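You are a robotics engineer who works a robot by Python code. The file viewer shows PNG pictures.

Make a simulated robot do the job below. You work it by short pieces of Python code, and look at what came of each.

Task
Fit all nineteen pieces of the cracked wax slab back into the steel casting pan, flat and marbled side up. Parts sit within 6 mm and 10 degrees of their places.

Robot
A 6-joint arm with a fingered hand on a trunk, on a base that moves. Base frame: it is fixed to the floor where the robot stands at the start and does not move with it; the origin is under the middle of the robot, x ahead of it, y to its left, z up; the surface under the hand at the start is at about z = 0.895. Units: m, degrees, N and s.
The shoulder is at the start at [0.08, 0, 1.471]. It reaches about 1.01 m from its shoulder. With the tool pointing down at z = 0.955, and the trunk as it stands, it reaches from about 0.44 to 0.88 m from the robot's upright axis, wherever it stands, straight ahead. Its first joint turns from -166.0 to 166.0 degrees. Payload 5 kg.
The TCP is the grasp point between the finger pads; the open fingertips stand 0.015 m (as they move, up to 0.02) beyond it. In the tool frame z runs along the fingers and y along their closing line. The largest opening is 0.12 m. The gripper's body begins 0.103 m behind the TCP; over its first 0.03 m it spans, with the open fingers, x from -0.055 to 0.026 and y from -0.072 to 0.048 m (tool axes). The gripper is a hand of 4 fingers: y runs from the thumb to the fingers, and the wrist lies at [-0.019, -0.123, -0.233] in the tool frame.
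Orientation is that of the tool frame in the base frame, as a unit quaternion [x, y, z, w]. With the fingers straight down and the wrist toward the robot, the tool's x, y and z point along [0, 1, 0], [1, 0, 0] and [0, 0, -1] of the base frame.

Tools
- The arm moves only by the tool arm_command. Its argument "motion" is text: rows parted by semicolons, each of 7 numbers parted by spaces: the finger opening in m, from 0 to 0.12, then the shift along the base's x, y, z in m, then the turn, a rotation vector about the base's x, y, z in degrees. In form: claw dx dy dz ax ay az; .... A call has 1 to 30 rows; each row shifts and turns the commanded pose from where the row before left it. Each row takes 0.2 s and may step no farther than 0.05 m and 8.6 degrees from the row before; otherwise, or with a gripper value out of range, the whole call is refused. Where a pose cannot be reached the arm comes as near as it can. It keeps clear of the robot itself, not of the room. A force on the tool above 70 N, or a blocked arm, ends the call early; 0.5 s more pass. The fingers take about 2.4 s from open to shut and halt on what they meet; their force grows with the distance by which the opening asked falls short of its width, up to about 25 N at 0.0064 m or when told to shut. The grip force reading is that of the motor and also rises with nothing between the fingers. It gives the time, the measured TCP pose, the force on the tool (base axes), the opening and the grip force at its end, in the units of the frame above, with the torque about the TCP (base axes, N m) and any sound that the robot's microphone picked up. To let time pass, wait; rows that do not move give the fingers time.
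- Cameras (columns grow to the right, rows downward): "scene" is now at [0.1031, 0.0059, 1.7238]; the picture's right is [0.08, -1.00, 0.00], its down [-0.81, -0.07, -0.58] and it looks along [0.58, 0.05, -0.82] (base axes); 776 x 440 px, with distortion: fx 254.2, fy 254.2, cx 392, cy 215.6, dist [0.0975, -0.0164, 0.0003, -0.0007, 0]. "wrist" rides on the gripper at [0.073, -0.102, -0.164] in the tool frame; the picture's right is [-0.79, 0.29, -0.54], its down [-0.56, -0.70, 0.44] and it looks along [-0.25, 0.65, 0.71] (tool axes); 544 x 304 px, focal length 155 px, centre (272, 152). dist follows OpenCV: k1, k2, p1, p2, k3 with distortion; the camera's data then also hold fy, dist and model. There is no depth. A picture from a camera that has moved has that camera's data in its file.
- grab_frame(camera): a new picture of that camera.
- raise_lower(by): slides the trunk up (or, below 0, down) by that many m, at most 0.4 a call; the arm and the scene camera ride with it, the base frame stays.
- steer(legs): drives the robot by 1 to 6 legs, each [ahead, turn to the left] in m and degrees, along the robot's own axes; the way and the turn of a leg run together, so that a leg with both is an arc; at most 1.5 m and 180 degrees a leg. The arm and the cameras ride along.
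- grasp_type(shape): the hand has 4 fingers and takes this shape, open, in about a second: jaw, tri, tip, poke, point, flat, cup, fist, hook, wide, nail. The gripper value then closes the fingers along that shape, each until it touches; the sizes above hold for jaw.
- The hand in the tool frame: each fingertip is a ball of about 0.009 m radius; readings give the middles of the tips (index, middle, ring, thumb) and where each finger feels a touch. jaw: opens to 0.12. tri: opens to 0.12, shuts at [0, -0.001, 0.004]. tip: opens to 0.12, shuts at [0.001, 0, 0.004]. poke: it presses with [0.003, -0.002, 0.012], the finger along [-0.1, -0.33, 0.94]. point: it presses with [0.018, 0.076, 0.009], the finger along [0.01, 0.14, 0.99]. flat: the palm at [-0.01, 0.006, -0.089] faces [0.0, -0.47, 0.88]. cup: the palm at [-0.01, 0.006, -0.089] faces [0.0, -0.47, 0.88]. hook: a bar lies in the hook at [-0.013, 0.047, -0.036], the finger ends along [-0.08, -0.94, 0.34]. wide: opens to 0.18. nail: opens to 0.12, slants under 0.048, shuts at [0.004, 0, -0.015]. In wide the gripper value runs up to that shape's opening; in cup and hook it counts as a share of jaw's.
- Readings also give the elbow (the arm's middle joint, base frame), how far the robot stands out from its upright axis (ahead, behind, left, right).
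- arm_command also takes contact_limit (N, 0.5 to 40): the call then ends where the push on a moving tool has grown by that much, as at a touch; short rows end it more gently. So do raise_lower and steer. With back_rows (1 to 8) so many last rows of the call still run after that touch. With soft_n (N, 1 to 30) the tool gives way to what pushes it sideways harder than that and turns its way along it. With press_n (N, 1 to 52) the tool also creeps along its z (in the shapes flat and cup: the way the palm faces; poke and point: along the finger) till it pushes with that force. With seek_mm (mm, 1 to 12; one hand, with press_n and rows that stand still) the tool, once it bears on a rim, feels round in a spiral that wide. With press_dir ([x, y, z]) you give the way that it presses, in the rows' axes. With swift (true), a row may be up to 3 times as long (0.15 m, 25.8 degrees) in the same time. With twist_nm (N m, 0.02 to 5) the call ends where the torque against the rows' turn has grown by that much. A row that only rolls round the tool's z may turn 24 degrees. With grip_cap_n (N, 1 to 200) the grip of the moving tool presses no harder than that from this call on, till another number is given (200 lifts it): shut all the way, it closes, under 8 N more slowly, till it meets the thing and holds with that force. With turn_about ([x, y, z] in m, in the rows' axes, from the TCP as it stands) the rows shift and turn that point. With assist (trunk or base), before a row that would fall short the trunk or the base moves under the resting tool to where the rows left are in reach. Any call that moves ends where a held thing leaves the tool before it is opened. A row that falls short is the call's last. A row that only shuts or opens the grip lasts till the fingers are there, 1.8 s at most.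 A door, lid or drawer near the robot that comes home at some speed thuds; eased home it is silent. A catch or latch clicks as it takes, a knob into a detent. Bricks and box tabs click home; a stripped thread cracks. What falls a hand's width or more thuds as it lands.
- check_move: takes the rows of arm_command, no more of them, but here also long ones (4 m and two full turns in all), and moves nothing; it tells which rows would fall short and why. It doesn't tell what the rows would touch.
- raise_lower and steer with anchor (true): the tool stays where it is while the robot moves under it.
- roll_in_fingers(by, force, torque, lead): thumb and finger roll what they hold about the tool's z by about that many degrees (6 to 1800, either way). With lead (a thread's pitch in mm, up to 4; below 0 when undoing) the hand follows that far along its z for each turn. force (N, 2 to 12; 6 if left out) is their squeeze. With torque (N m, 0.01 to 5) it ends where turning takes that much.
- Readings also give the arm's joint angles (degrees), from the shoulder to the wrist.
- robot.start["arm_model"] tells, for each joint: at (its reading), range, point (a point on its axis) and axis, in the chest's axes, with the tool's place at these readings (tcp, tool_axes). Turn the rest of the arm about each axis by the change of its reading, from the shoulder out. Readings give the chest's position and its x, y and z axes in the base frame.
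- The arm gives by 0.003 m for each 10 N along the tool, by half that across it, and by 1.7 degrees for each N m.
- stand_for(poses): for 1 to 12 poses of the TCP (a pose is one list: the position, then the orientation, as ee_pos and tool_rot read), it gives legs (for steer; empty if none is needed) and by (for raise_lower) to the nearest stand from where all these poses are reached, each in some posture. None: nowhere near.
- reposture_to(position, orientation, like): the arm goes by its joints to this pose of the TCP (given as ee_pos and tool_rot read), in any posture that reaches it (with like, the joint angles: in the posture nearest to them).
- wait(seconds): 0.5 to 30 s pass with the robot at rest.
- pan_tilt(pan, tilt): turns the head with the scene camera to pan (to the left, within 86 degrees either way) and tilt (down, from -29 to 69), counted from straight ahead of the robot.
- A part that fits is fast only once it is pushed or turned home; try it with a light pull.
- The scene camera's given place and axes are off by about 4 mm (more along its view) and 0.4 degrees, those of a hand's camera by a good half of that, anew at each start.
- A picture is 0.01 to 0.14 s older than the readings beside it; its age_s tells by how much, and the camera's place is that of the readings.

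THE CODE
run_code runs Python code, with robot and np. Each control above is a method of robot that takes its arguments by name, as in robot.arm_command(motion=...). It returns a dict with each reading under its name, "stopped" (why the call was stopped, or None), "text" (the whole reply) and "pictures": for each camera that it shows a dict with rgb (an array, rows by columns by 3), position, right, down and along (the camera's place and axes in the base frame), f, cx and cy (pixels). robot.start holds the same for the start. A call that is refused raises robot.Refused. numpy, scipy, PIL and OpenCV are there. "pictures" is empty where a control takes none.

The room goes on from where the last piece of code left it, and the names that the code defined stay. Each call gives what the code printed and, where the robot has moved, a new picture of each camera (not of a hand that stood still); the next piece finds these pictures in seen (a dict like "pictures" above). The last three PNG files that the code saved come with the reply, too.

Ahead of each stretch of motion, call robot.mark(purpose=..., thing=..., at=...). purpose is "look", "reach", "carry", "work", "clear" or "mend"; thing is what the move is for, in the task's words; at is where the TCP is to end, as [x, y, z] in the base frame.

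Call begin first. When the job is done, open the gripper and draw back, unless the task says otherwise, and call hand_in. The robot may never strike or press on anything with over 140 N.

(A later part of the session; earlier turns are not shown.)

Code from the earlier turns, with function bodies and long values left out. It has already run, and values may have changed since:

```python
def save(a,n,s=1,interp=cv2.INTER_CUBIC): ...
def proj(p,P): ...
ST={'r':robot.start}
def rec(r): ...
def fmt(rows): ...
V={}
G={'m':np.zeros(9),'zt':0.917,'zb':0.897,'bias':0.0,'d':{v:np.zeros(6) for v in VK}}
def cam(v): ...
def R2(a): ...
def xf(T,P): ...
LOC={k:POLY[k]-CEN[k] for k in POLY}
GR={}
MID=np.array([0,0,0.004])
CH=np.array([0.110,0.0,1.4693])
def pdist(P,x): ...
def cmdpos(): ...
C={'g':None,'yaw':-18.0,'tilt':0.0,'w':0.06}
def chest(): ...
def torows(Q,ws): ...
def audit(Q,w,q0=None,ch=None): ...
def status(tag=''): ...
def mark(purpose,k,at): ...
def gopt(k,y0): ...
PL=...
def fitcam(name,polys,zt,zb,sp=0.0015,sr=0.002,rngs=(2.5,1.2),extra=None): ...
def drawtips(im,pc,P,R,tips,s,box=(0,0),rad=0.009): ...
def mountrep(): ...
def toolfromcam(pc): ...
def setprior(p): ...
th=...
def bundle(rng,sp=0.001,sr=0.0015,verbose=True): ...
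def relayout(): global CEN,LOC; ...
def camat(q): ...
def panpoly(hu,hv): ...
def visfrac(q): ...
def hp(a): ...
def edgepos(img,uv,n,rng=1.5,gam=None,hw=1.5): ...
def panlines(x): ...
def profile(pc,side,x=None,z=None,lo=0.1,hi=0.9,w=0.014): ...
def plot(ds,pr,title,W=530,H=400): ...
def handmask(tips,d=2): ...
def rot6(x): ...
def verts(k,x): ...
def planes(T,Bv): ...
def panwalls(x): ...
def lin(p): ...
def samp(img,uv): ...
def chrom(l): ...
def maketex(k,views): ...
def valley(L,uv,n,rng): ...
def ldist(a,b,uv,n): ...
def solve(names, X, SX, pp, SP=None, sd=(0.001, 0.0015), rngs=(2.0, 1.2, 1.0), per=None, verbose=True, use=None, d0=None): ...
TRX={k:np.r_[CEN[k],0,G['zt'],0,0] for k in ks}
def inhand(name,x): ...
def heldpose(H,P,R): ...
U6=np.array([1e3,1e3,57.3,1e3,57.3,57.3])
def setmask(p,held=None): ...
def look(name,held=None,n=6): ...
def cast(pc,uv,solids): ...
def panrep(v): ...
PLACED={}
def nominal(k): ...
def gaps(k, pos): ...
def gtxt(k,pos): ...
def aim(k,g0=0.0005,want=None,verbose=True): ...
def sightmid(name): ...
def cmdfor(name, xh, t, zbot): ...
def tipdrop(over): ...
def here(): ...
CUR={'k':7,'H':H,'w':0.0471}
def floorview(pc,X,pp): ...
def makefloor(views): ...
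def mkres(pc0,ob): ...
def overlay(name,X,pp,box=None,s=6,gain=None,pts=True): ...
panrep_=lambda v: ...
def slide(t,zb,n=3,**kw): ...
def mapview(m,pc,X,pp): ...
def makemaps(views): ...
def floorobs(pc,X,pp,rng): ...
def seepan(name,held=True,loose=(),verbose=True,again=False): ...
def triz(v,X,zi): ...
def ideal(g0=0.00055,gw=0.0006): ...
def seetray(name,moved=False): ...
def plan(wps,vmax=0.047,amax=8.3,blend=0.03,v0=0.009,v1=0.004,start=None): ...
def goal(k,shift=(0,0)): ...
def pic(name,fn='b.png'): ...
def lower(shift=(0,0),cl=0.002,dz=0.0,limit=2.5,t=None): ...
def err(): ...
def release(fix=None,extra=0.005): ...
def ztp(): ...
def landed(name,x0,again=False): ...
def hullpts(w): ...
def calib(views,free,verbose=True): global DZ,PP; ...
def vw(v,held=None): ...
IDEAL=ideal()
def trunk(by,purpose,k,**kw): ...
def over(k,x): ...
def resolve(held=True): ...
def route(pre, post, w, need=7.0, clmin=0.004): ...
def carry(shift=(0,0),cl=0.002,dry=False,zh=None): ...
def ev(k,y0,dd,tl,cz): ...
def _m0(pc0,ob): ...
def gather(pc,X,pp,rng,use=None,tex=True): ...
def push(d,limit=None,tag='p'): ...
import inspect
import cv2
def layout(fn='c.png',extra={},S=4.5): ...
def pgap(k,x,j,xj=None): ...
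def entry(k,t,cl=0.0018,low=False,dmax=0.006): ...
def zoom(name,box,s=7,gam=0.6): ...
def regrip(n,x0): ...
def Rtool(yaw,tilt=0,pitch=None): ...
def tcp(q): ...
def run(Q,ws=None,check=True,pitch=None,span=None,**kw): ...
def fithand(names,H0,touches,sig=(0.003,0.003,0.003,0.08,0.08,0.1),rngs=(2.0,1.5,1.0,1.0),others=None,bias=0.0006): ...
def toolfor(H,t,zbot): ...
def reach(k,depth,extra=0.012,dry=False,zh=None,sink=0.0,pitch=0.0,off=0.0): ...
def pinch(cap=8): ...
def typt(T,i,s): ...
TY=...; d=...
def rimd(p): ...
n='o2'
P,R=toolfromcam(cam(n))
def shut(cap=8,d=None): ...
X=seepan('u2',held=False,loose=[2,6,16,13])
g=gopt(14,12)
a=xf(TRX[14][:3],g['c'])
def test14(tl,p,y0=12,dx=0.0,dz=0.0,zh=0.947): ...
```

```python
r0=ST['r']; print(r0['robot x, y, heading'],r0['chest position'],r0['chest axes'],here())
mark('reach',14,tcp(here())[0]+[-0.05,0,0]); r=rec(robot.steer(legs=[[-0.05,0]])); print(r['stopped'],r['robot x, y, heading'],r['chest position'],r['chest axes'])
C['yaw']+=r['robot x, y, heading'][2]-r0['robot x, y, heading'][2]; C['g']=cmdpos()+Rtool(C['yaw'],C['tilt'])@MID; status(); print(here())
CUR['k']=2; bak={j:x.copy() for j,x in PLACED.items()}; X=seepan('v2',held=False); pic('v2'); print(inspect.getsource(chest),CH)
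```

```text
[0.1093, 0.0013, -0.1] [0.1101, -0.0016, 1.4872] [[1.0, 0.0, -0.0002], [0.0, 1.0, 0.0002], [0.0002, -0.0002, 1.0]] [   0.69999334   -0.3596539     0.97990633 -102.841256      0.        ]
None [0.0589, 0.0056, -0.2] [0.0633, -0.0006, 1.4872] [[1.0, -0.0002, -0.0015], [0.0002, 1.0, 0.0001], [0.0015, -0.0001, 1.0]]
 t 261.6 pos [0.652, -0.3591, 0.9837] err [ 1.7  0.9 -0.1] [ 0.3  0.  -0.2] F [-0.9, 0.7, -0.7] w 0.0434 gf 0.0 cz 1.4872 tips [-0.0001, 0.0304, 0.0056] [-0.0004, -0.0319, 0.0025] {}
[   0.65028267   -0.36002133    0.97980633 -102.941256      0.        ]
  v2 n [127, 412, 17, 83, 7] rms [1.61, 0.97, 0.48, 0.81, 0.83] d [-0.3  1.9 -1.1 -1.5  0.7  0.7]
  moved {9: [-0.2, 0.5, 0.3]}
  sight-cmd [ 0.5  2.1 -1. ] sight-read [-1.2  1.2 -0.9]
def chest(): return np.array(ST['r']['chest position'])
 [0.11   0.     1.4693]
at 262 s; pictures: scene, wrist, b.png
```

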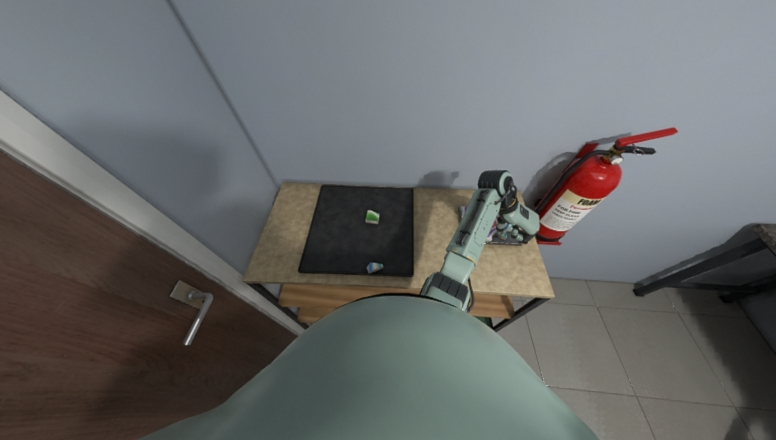

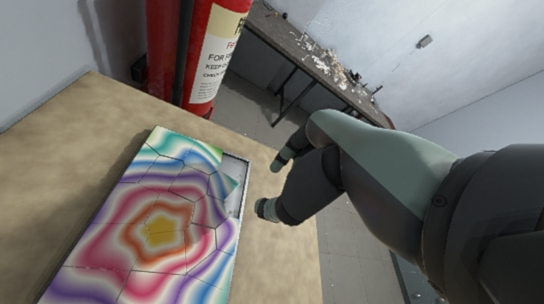

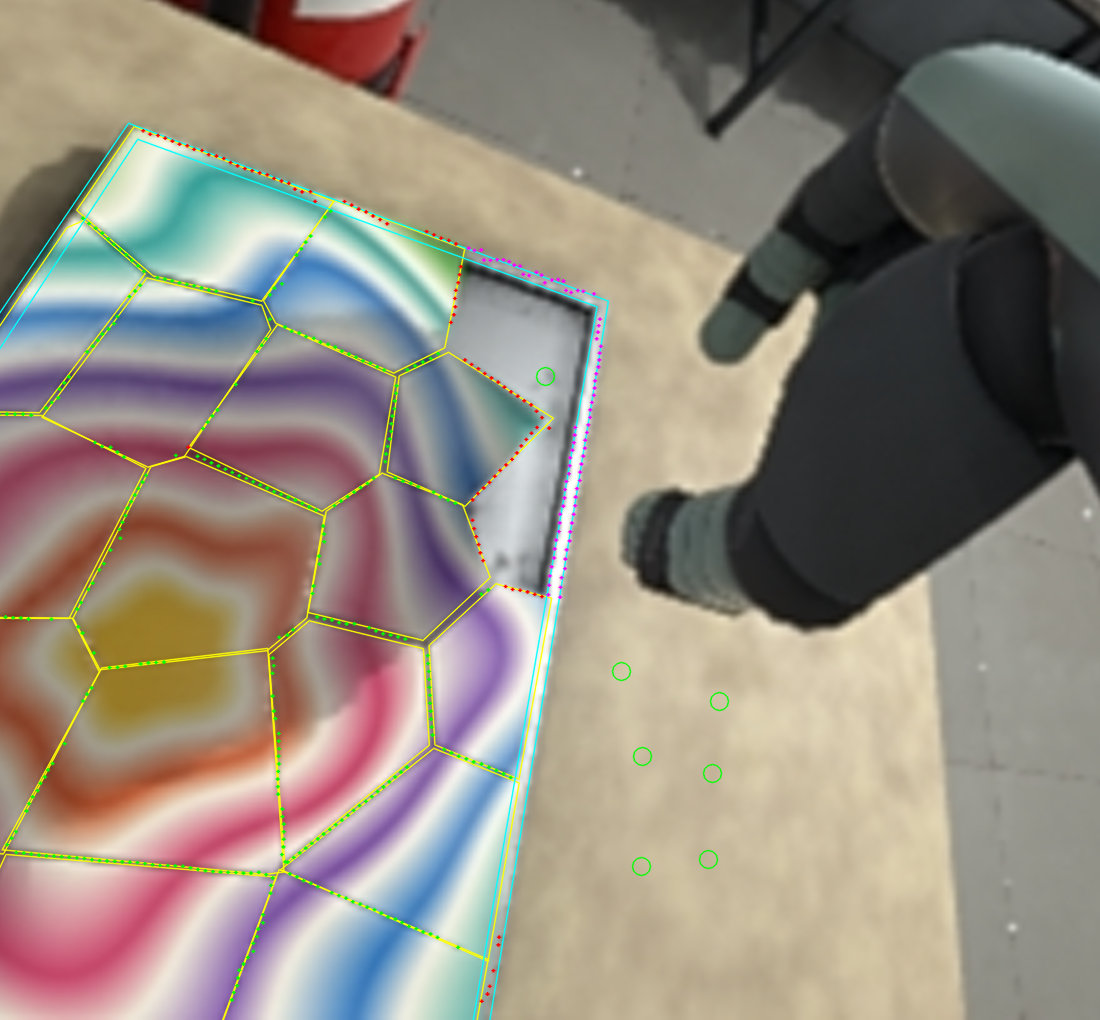

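```python
C['yaw']+=0.1; CH=np.array([0.0633,-0.0006,1.4872])
print(ev(14,12,-25,0,chest()[2])); print([(cz,tl,ev(11,-93,98,tl,cz)) for cz in (1.487,1.53) for tl in (3,10)])
OFFT=np.array([0.0005,0.0,0]); r=reach(14,-0.001,extra=0.009,pitch=0.5,off=0.0008); CUR['depth']=0.0003
n='o14'; X=seetray(n); solve([n],X,{},None,sd=(0.0012,0.002),rngs=(1.5,1.0))
d=np.r_[xf(TRX[14][:3],CUR['g']['c'])+CUR['off'],G['zt']-CUR['depth']]-sightmid(n); print('correct',(d*1e3).round(1),sightmid(n).round(4))
def rimpic(n,X):
    im=overlay(n,X,None,(220,130,330,240),7).copy()
    for i in range(4):
        P=typt(TY,i,np.linspace(-1,1,200))[0]; ok=(P-cam(n)['position'])@cam(n)['along']>0.03
        for u in (proj(cam(n),P[ok])-[220,130]+0.5)*7:
            if 0<u[0]<770 and 0<u[1]<770: cv2.circle(im,(int(u[0]),int(u[1])),1,(0,255,255),-1)
    save(im,'a.png')
rimpic(n,X); P,R=toolfromcam(cam(n)); th=P+R@np.array(ST['r']['fingertips'][3]); print('thumb',th.round(4),rimd(th[:2]))
```

```text
24/18 45/40 cl 323 136
[(1.487, 3, '10/5 30/35 cl 75 84'), (1.487, 10, '12/7 20/26 cl 96 77'), (1.53, 3, '14/11 20/27 cl 75 84'), (1.53, 10, '19/13 7/17 cl 96 77')]
  route (0, 0) {'n': 19.0, 'mg': 17.5, 'at': 0.0, 'cl': 148.9, 'clat': 0.0, 'dq': 6.4}
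reach 14 g 17 24 open 0.0327 mg 17.8 cl 148.2 max turn 7.98
 t 265.9 pos [0.525, 0.0946, 0.9219] err [ 1.5  0.4 -1.1] [-0.3  0.4 -0.4] F [0.9, -0.2, 0.4] w 0.0306 gf 0.1 cz 1.4862 tips [0.0006, 0.0247, 0.0048] [-0.0007, -0.0257, 0.0045] {}
  o14 n [77, 0, 2, 0, 0] rms [0.7, 0, 0.43, 0, 0] d [-0.   0.5  0.   0.1 -0.2 -0.5]
  sight-cmd [ 0.7  0.6 -0.5] sight-read [-0.8  0.2  0.6]
  o14 n [77, 0, 2, 0, 0] rms [0.69, 0, 0.43, 0, 0] d [-0.1  0.5  0.   0.  -0.2 -0.7]
correct [-1.1 -0.6 -0.8] [0.5241 0.0948 0.9185]
thumb [0.4991 0.089  0.9184] 0.0030610659030980147
at 266 s; pictures: scene, wrist, a.png
```

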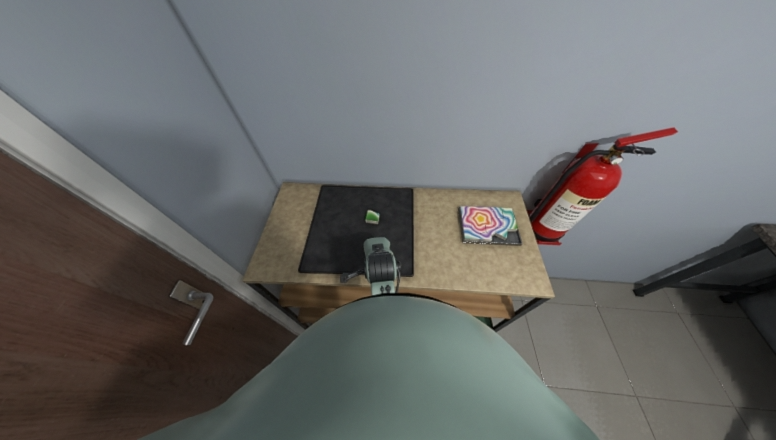

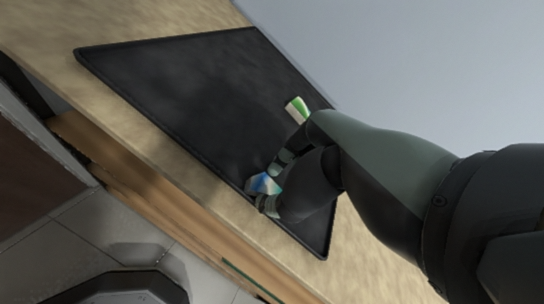

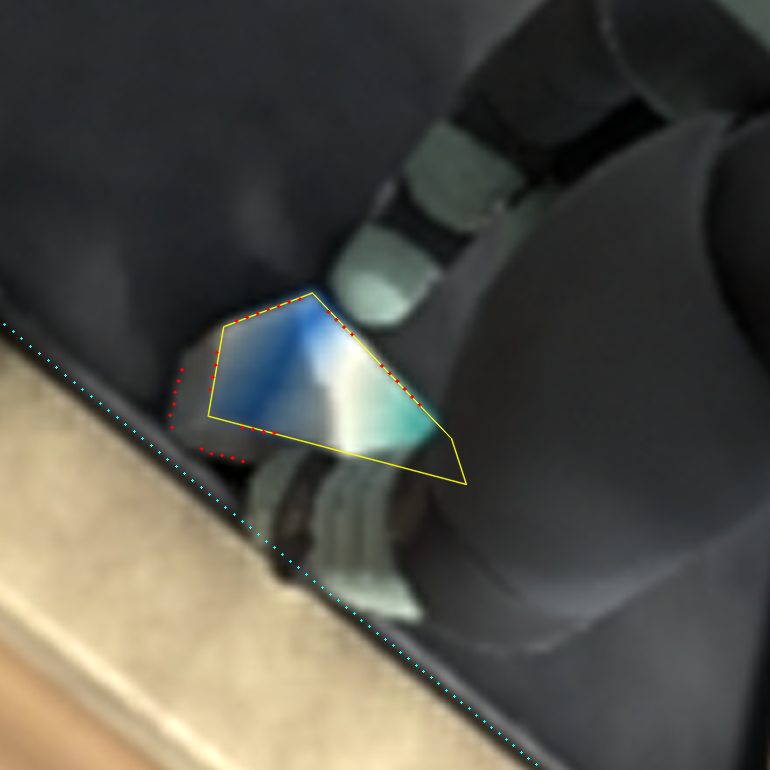

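```python
X=shut(d=np.array([0,0,-0.0012]))
```

```text
t 267.3 pos [0.5248, 0.0946, 0.9214] err [ 1.3  0.4 -0.4] [-0.2  0.5 -0.4] F [-0.7, 0.8, 1.4] w 0.0201 gf 3.7 cz 1.4862 tips [0.0011, 0.0182, 0.0049] [-0.0007, -0.0207, 0.003] {'touch': [[0.0035, 0.0111, 0.0048], None, None, [0.0034, -0.0169, 0.0067]]}
  g14 n [80, 0, 2, 0, 0] rms [0.77, 0, 0.4, 0, 0] d [-0.1  0.4  0.1 -0.2 -0.3 -0.9]
  sight-cmd [ 0.5  0.5 -0.1] sight-read [-0.7  0.   0.4] piece moved [1.34 0.75 0.73] +- [0.41 0.33 0.63]
  in hand [ 3.2 -1.5  3.7] grasp centre y -0.4 touch mid y -2.9 depth index, thumb [1.3, -0.9]
at 267 s; pictures: scene, wrist, a.png
```

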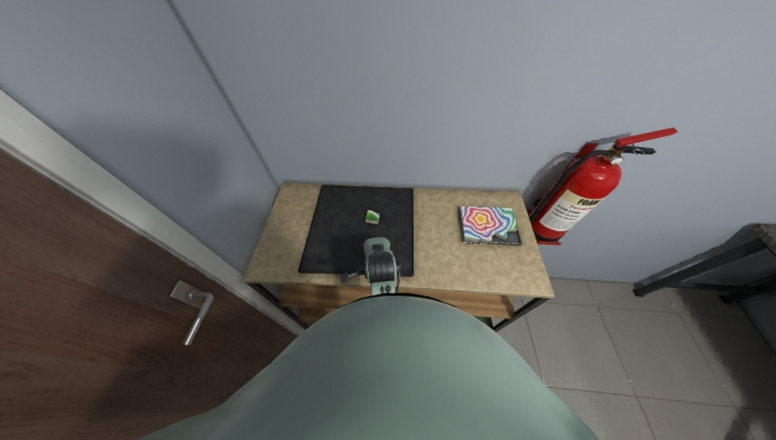

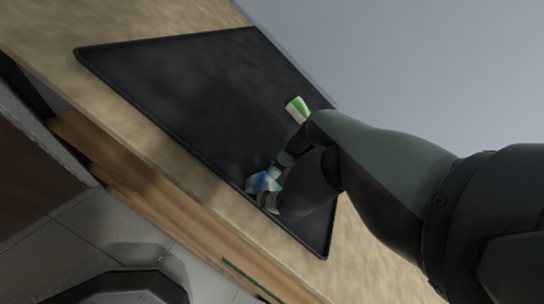

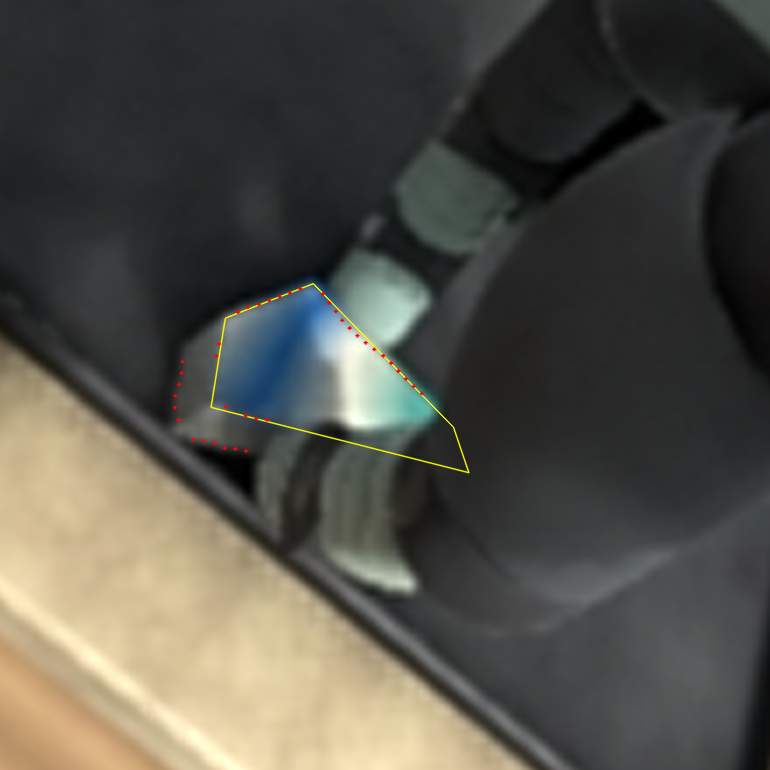

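```python
r=rec(robot.wait(seconds=0.5)); status(); print(r['text'][:700])
n='h14'; look(n,14); G['d'][n]=G['d']['g14'].copy(); X={**TRX,14:CUR['x'].copy()}
X,SO,_=solve([n],X,{14:[0.003,0.003,0.08,0,0,0]},None,sd=(0.0003,0.0006),rngs=(2.5,1.2,1.0),d0={n:G['d']['g14'].copy()}); print(((X[14]-CUR['x'])*U6).round(2),(inhand(n,X[14])[0]*1e3).round(1))
save(np.hstack([zoom('g14',(235,150,305,220),10,0.6),zoom('h14',(235,150,305,220),10,0.6)]),'a.png')
```

```text
t 267.8 pos [0.5248, 0.0946, 0.9214] err [ 1.3  0.4 -0.4] [-0.2  0.5 -0.4] F [-0.4, 0.3, 1.4] w 0.0201 gf 3.6 cz 1.4862 tips [0.0011, 0.0182, 0.0049] [-0.0007, -0.0207, 0.003] {'mean force': [-0.39, 0.17, 1.66], 'touch': [[0.0028, 0.0111, 0.0043], None, None, [0.0023, -0.0168, 0.0077]]}
time_s: 267.8
ee_pos: [0.5248, 0.0946, 0.9214]
tool_rot: [0.632, 0.775, -0.007, -0.005]
force: [-0.4, 0.3, 1.4]
mean force: [-0.39, 0.17, 1.66]
torque: [0.02, 0.03, -0.01]
gripper_width: 0.0201
grip_force: 3.6
shape: tip
fingertips: [[0.0011, 0.0182, 0.0049], [-0.0116, -0.0039, -0.0643], [-0.0327, -0.0074, -0.072], [-0.0007, -0.0207, 0.003]]
touch: [[0.0028, 0.0111, 0.0043], -, -, [0.0023, -0.0168, 0.0077]]
joint angles: [-10.9, -13.5, 0.0, 122.6, 0.4, -73.1, -0.7]
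elbow: [0.0836, -0.0129, 1.0808]
trunk travel left (down, up): [-0.766, 0.074]
robot x, y, heading: [0.059, 0.0056, -0.2]
stands out: [0.521, 0.296, 0.338, 0.338]
chest position: [0.0596, 0.0007, 1.4862]
chest axes: [[1.0, -0.0002
  h14 n [82, 0, 2, 0, 0] rms [0.76, 0, 0.4, 0, 0] d [-0.1  0.4  0.1 -0.2 -0.3 -0.9]
[ 0.1  -0.05  0.14  0.    0.    0.  ] [ 3.2 -1.4  3.8]
at 268 s; pictures: scene, wrist, a.png
```

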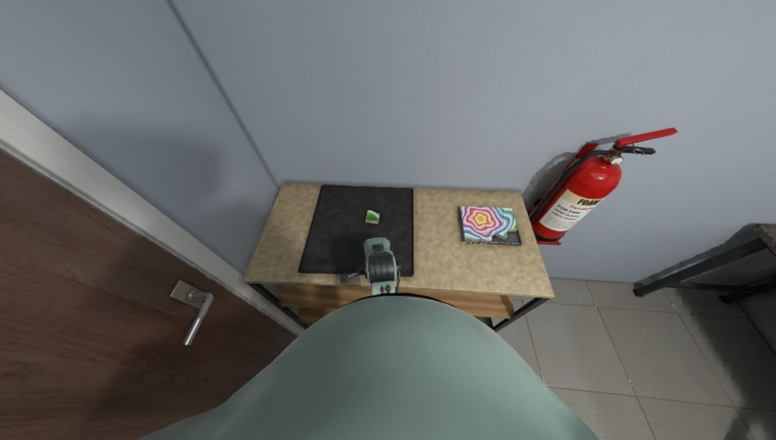

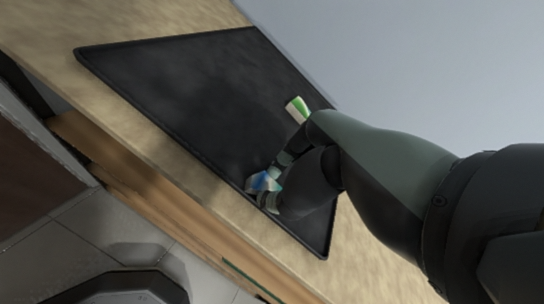

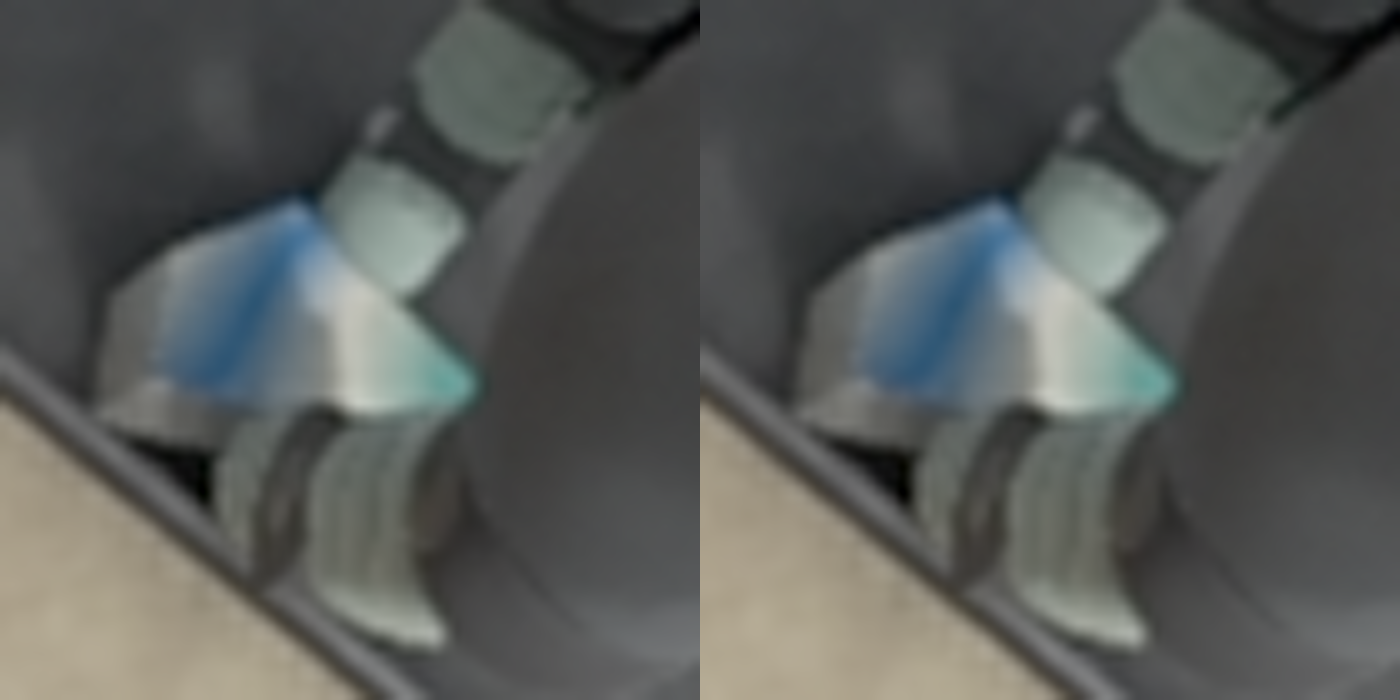

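```python
h=here(); Q=np.array([h,h+[0,0,0.003,0,0],h+[0,0,0.008,0,0]]); mark('carry',14,tcp(Q[-1])[0]); r=run(Q); status()
n='l14'; look(n,14); G['d'][n]=G['d']['g14'].copy()
H=fithand([n],CUR['H'],[r['touch']],sig=(0.002,0.002,0.0015,0.05,0.05,0.05),rngs=(2.0,1.5,1.0)); x=heldpose(H,*toolfromcam(cam(n))); print((x*U6).round(1))
save(np.hstack([overlay(n,{**TRX,14:x},None,(235,150,305,220),10),zoom(n,(235,150,305,220),10,0.6)]),'a.png')
```

```text
t 268.5 pos [0.5249, 0.0954, 0.9299] err [1.4 1.2 0.1] [-0.2  0.4 -0.4] F [-0.1, 0.2, -0.3] w 0.0201 gf 3.4 cz 1.4862 tips [0.0011, 0.0182, 0.0049] [-0.0007, -0.0207, 0.003] {'touch': [[0.0031, 0.011, 0.005], None, None, [0.0028, -0.013, 0.0032]]}
Traceback (most recent call last):
  File "code69", line 33, in gather
    E_,CR,TX,PE,FO=_g2(pc,X,pp,rng,use,tex); T2=[]; L=pc['lin']
                   ~~~^^^^^^^^^^^^^^^^^^^^^
  File "code38", line 4, in gather
    E_,CR,TX,PE,FO=_g1(pc,X,pp,rng,use,tex); out=[]
                   ~~~^^^^^^^^^^^^^^^^^^^^^
  File "code37", line 40, in gather
    E_,CR,TX,_=_g0(pc,X,None if pp is None else pp,rng,use,tex); PE=[]; FO=[]
               ~~~^^^^^^^^^^^^^^^^^^^^^^^^^^^^^^^^^^^^^^^^^^^^^
  File "code35", line 23, in gather
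    E_=[];CR=[];TX=[];PE=[]; L=pc['lin']
                               ~~^^^^^^^
KeyError: 'lin'
at 269 s; pictures: scene, wrist
```

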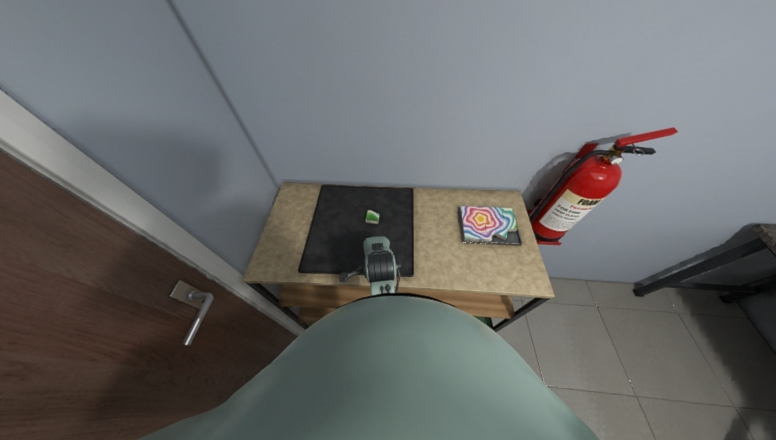

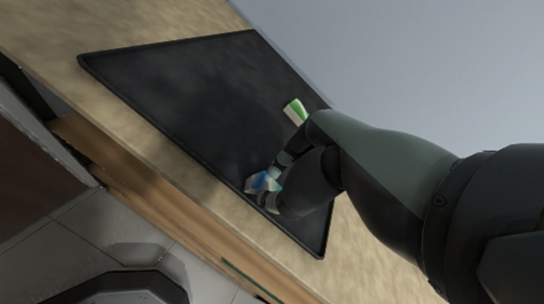

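```python
n='l14'; lin(V[n])
H=fithand([n],CUR['H'],[ST['r']['touch']],sig=(0.002,0.002,0.0015,0.05,0.05,0.05),rngs=(2.0,1.5,1.0)); x=heldpose(H,*toolfromcam(cam(n))); print((x*U6).round(1))
save(np.hstack([overlay(n,{**TRX,14:x},None,(235,150,305,220),10),zoom(n,(235,150,305,220),10,0.6)]),'a.png')
if np.abs(H[0]-CUR['H'][0]).max()<0.0012 and np.abs(x[4:]).max()<0.04:
    CUR.update(H=H,x=x,view=n); OFFP=np.array([0.0014,-0.0012,0.0008]); print(gtxt(14,{**PLACED,14:goal(14,(0.001,0.0006))}))
    Q=carry(shift=(0.001,0.0006),dry=True)
    if audit(Q,CUR['w'])['mg']>2: X=carry(shift=(0.001,0.0006))
```

```text
in hand [ 3.1 -1.4  3.5] d [-0.1  0.1 -0.2  1.   0.1 -0.5] +- [0.2 0.3 0.5 1.  0.6 0.4] touch res [-0.6 -0.6] n [40] cost 12.1
[ 5.221e+02  9.780e+01  1.200e+00  9.265e+02 -1.000e-01  9.000e-01]
{6: (0.6, 0.2), 9: (1.0, 1.3), 2: (-0.1, -0.1), 'front': (4.2, 3.3)}
entry [-3.  -0.9] {6: (3.5, 3.2), 9: (2.0, 2.3), 2: (2.0, 2.0), 'front': (1.2, 0.2)} {}
  release underside 0.9167 {'index': {2}, 'thumb': {'rim'}}
  route (0, 0) {'n': 15.0, 'mg': 19.1, 'at': 2.0, 'cl': 135.0, 'clat': 15.0, 'dq': 7.1}
carry 14 [  0.6716  -0.3501   0.9444 -15.5591   0.    ]
entry [-3.  -0.9] {6: (3.5, 3.2), 9: (2.0, 2.3), 2: (2.0, 2.0), 'front': (1.2, 0.2)} {}
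  release underside 0.9167 {'index': {2}, 'thumb': {'rim'}}
  route (0, 0) {'n': 15.0, 'mg': 19.1, 'at': 2.0, 'cl': 135.0, 'clat': 15.0, 'dq': 7.1}
carry 14 [  0.6716  -0.3501   0.9444 -15.5591   0.    ]
 t 272.0 pos [0.6705, -0.3502, 0.9481] err [-1.2 -0.1 -0.3] [0.1 0.6 0. ] F [0.0, 0.0, 0.4] w 0.0194 gf 3.5 cz 1.4862 tips [0.0011, 0.0182, 0.0049] [-0.0007, -0.0207, 0.003] {'touch': [[0.0035, 0.011, 0.0046], None, None, [0.0024, -0.0131, 0.0031]]}
  c14 n [155, 131, 15, 93, 59] rms [1.77, 1.02, 0.36, 0.41, 1.35] d [-1.2  2.3 -1.5 -1.  -1.  -1.1]
  moved {12: [0.3, 0.0, 0.1]}
  slip [ 0.53  0.59 -0.35 -0.04  0.31  0.46] tilt [0.7 1.4] under 0.9254
  gaps {6: (2.8, 2.4), 9: (0.9, 1.2), 2: (2.3, 2.5), 'front': (1.3, 0.5)}
  sight-cmd [-1.7  2.  -1.4] sight-read [-0.5  2.1 -1.1]
at 272 s; pictures: scene, wrist, a.png, b.png
```

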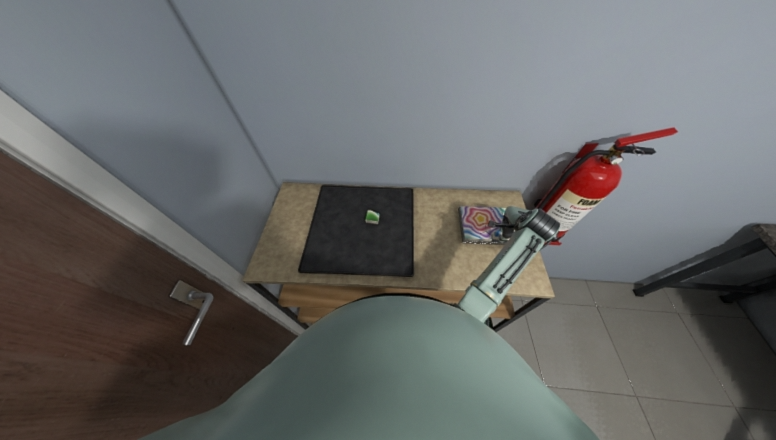

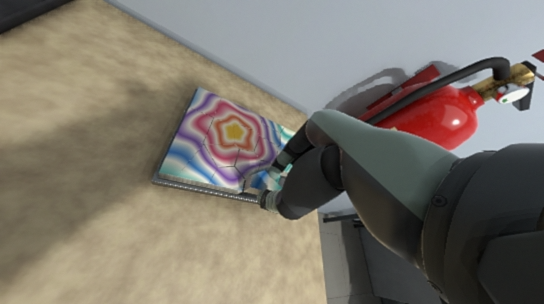

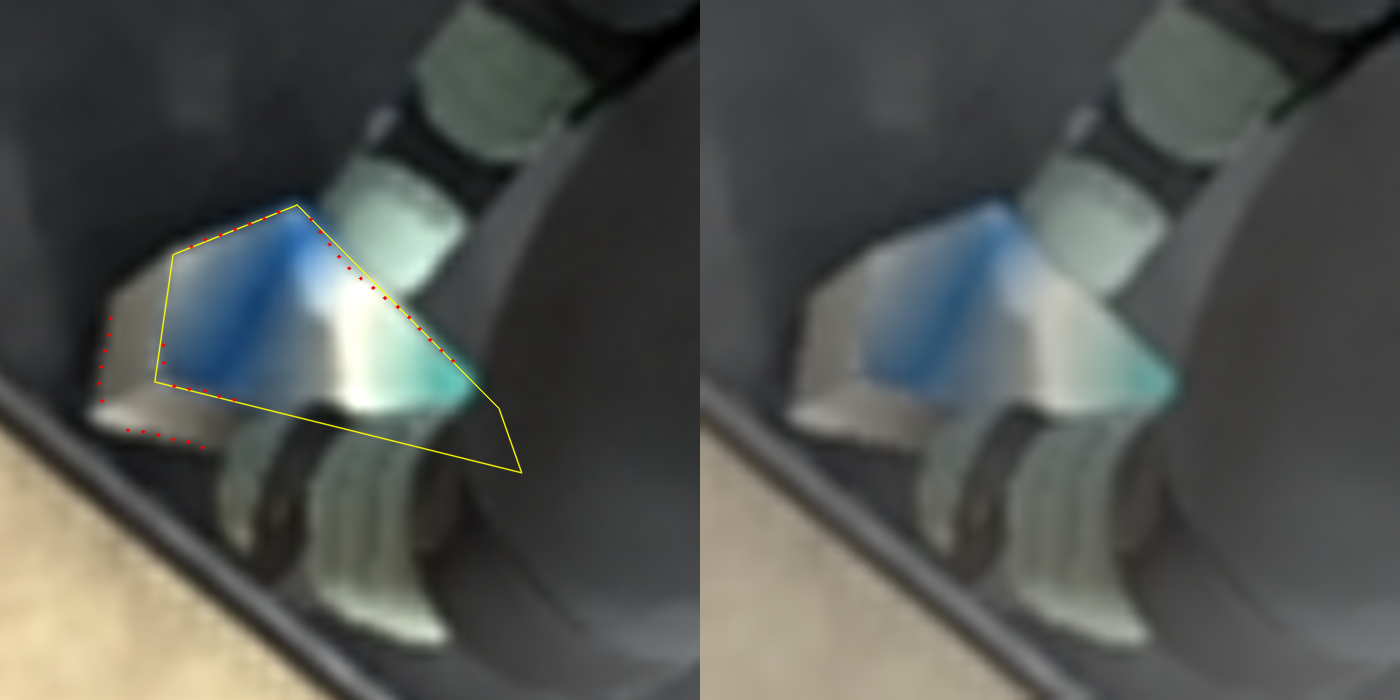

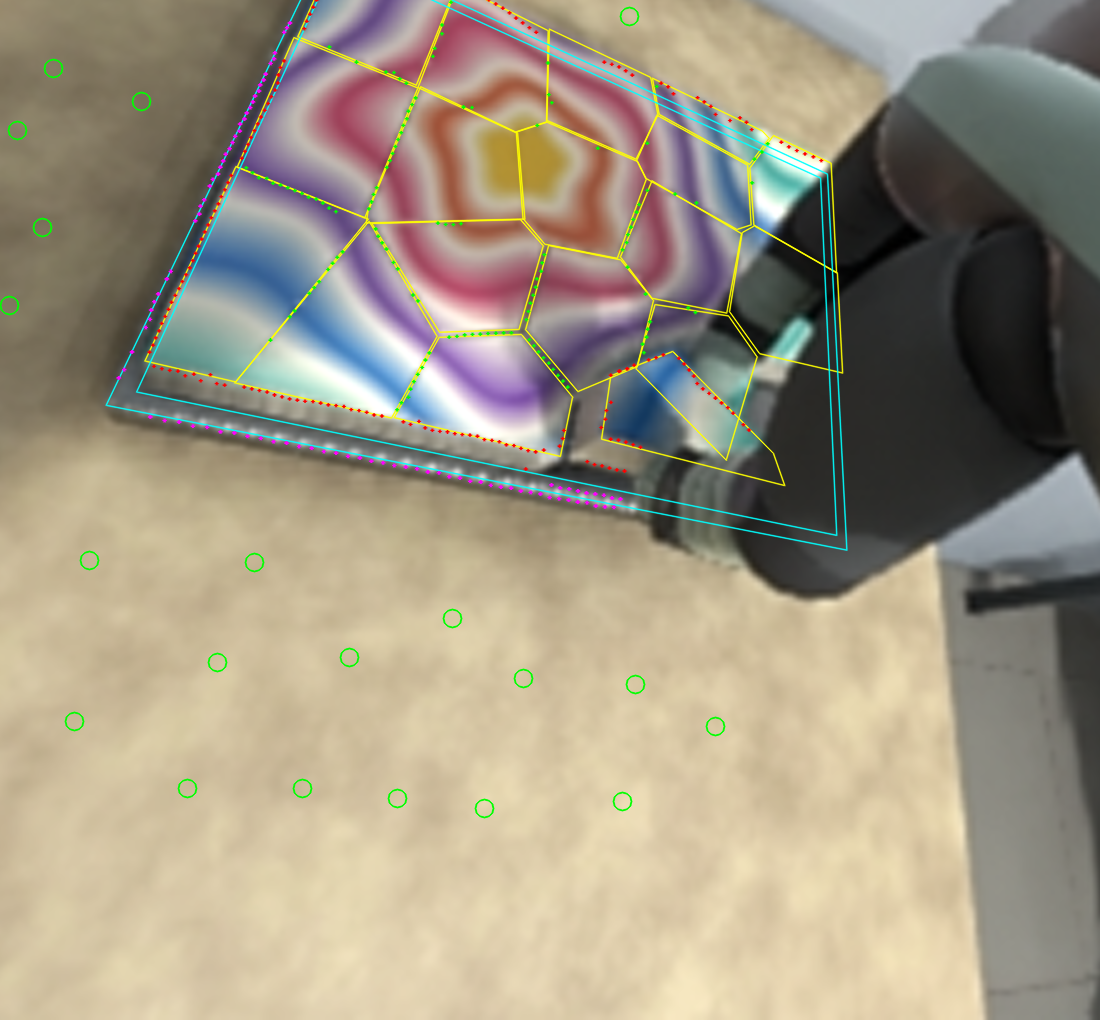

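```python
X=lower(shift=(0.0009,0.0005),cl=0.0024,dz=0.0007,limit=2.0); resolve()
```

```text
entry [-3.6 -1.2] {6: (4.4, 4.0), 9: (2.4, 2.7), 2: (2.4, 2.4), 'front': (0.4, -0.5)} {}
  underside 0.9175 {'index': {2}, 'thumb': {'rim'}} gaps at goal {6: (0.7, 0.3), 9: (1.1, 1.4), 2: (-0.1, -0.1), 'front': (4.1, 3.2)}
 t 273.2 pos [0.675, -0.3498, 0.9383] err [ 0.3  0.7 -2.1] [ 0.1  0.3 -0.3] F [-0.2, -0.1, -0.2] w 0.0195 gf 3.9 cz 1.4862 tips [0.0011, 0.0182, 0.0049] [-0.0007, -0.0207, 0.003] {'touch': [[0.0029, 0.0109, 0.0052], None, None, [0.0034, -0.0128, 0.003]]}
  s14 n [166, 132, 15, 92, 57] rms [1.58, 1.09, 0.36, 0.41, 1.38] d [-1.9  1.6 -0.8 -0.  -0.8 -0.3]
  moved {19: [0.1, 0.0, -0.3], 6: [0.2, -0.2, 0.3], 9: [0.1, 0.1, -0.3]}
  slip [ 0.3   0.38  0.1  -0.03  0.14  0.35] tilt [0.7 1.3] under 0.9171
  gaps {6: (0.4, -0.2), 9: (1.1, 1.5), 2: (-0.4, -0.5), 'front': (4.7, 3.6)}
  sight-cmd [-1.7  2.  -1.8] sight-read [-1.9  1.3  0.4]
  to go x,y,turn,z [-0.2 -0.2  0.1  0.3]
  pushed by contact {17: [-0.5, 0.1, 0.3], 2: [0.2, -0.1, -0.1]}
at 273 s; pictures: scene, wrist, b.png
```

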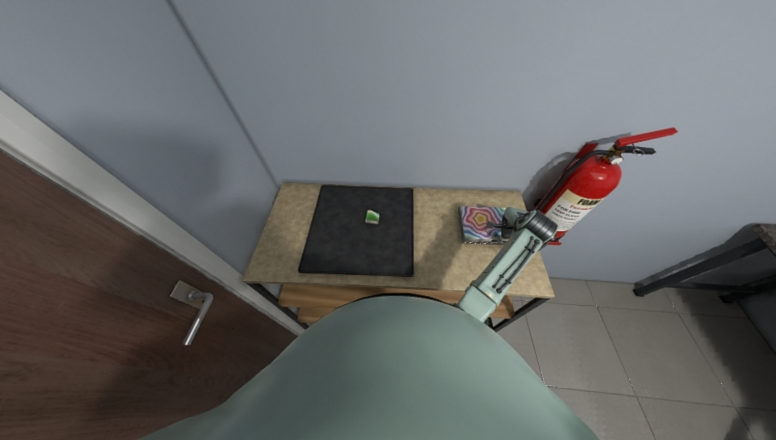

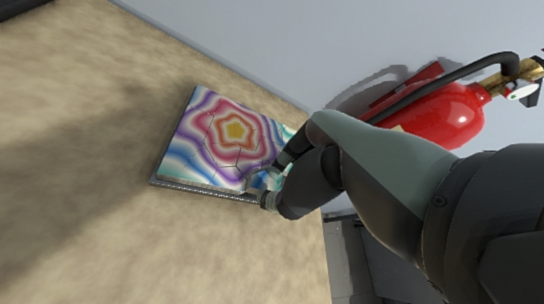

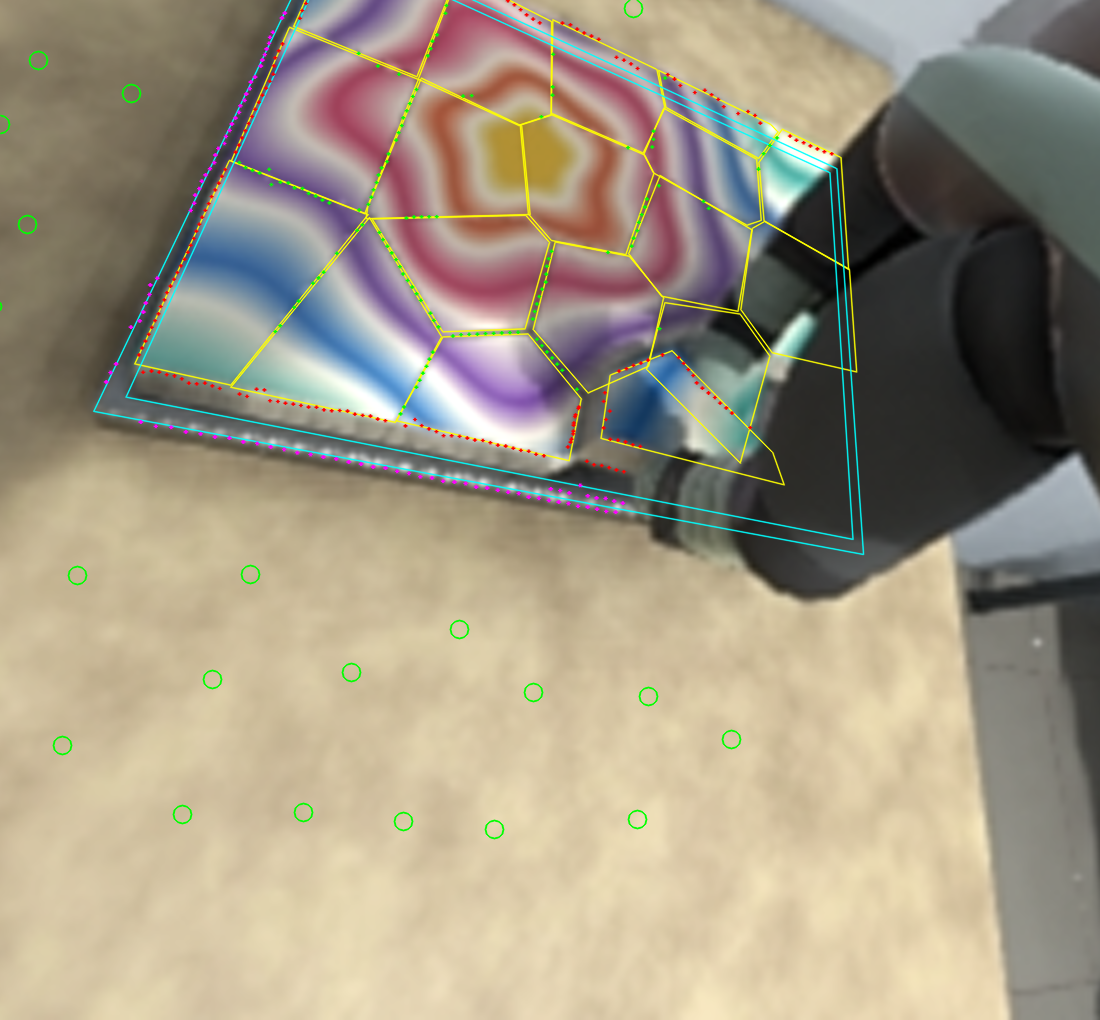

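```python
X=release(fix=(-0.6,0.2,0,0.2))
```

```text
t 275.2 pos [0.6756, -0.3491, 0.94] err [ 1.5  1.2 -0.6] [-0.   0.2 -0.3] F [0.7, -0.2, -0.3] w 0.0269 gf 0.1 cz 1.4862 tips [0.0012, 0.0224, 0.006] [-0.0004, -0.0247, 0.0022] {'mean force': [0.01, 0.08, -0.03]}
  r14 n [173, 153, 17, 85, 58] rms [1.47, 1.3, 0.36, 0.3, 1.42] d [-1.7  1.9 -0.5  1.   0.4  0.1]
  moved {17: [0.5, -0.1, -0.2], 6: [0.1, 0.2, -0.6], 2: [0.4, 0.1, -0.1]}
  sight-cmd [-1.   2.6 -0.9] sight-read [-2.5  1.4 -0.3]
  landed 14 shift [-1.2 -0.7  0.4] free fit dz,tilt [-0.7  1.6  1.7] +- [2.3 2.6 3.2] gaps {6: (2.2, 2.0), 9: (1.6, 2.1), 2: (1.2, 1.5), 'front': (2.6, 2.0)} off nominal [1.1 1.5] -0.5
at 275 s; pictures: scene, wrist, b.png
```

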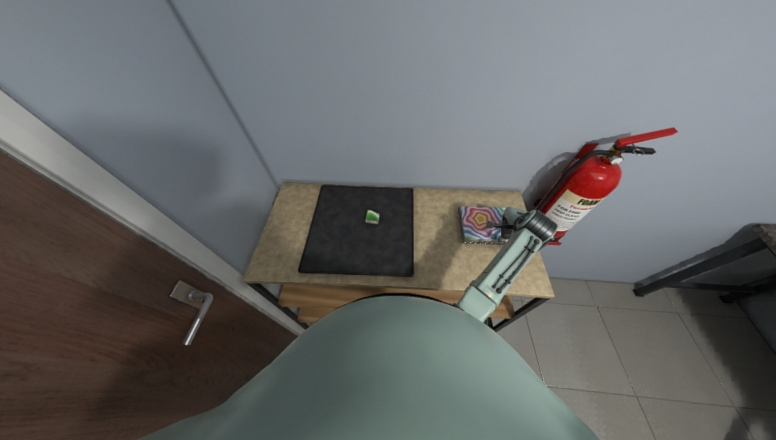

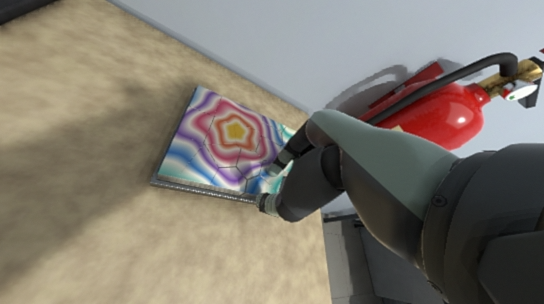

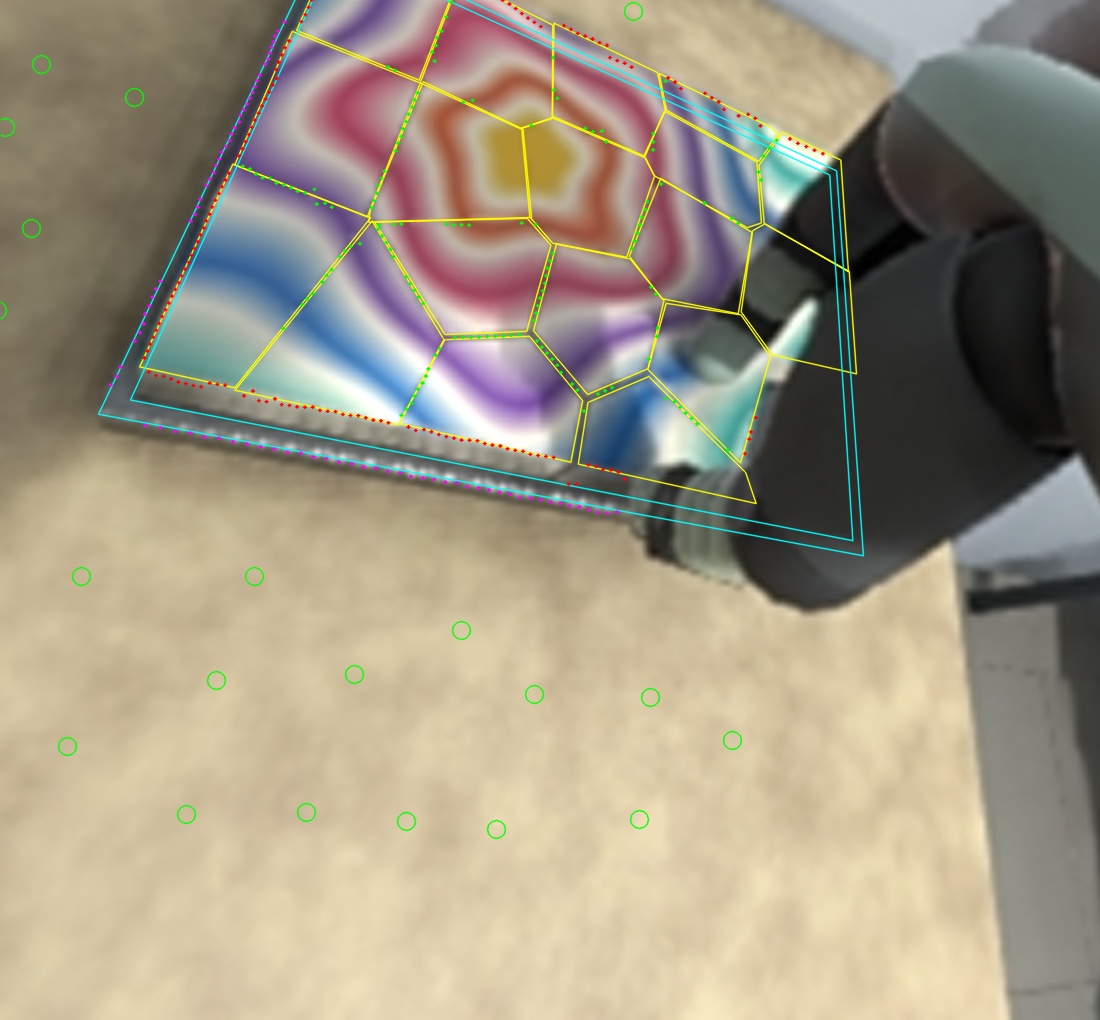

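```python
r=trunk(0.03,'clear',14)
X=seepan('u14',held=False,loose=[2,14,13]); pic('u14')
for k in (14,2,13): print(k,gtxt(k,PLACED))
print(11,gtxt(11,{**PLACED,11:IDEAL[11]}),gopt(11,-93))
old=C['pitch']; C['pitch']=-2.0
for tl in (3,7,10): print(tl,ev(11,-93,98,tl,chest()[2]))
C['pitch']=old
```

```text
trunk 0.0307 None
 t 276.3 pos [0.675, -0.3495, 0.9706] err [ 0.5 -0.1  0.2] [-0.   0.2 -0.3] F [1.0, 0.7, -0.1] w 0.0269 gf 0.0 cz 1.5169 tips [0.0012, 0.0224, 0.006] [-0.0004, -0.0247, 0.0022] {}
  u14 n [173, 139, 17, 91, 57] rms [1.56, 1.13, 0.36, 0.28, 1.2] d [-1.   1.2 -0.8  1.   0.2 -0.7]
  sight-cmd [-0.9  1.3 -0.8] sight-read [-1.4  1.4 -1. ]
14 {6: (2.1, 2.0), 9: (1.5, 1.9), 2: (1.2, 1.6), 'front': (2.6, 2.0)}
2 {16: (0.4, 1.6), 6: (1.0, 0.0), 13: (1.3, 1.0), 14: (1.6, 1.2)}
13 {3: (1.3, 1.3), 16: (-0.0, 1.1), 10: (-0.4, 0.1), 2: (1.0, 1.3), 'right': (3.1, 3.0)}
11 {13: (1.0, 1.0), 2: (1.7, 2.5), 14: (0.6, 0.6), 'right': (1.9, 2.5), 'front': (2.6, 3.2)} {'phi': 87, 's': np.float64(0.0), 'ang': np.float64(2.074644338888662), 'off': np.float64(0.00031613123438064975), 'vd': np.float64(0.01436378871447748), 'c': array([-5.02546222e-05, -9.58915315e-04]), 'w': np.float64(0.04850812855980863), 'e': (4, 1), 'cost': np.float64(2.548841190459637)}
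3 15/9 24/30 cl 75 85
7 16/10 18/25 cl 86 81
10 16/11 13/21 cl 95 78
at 276 s; pictures: scene, wrist, b.png
```

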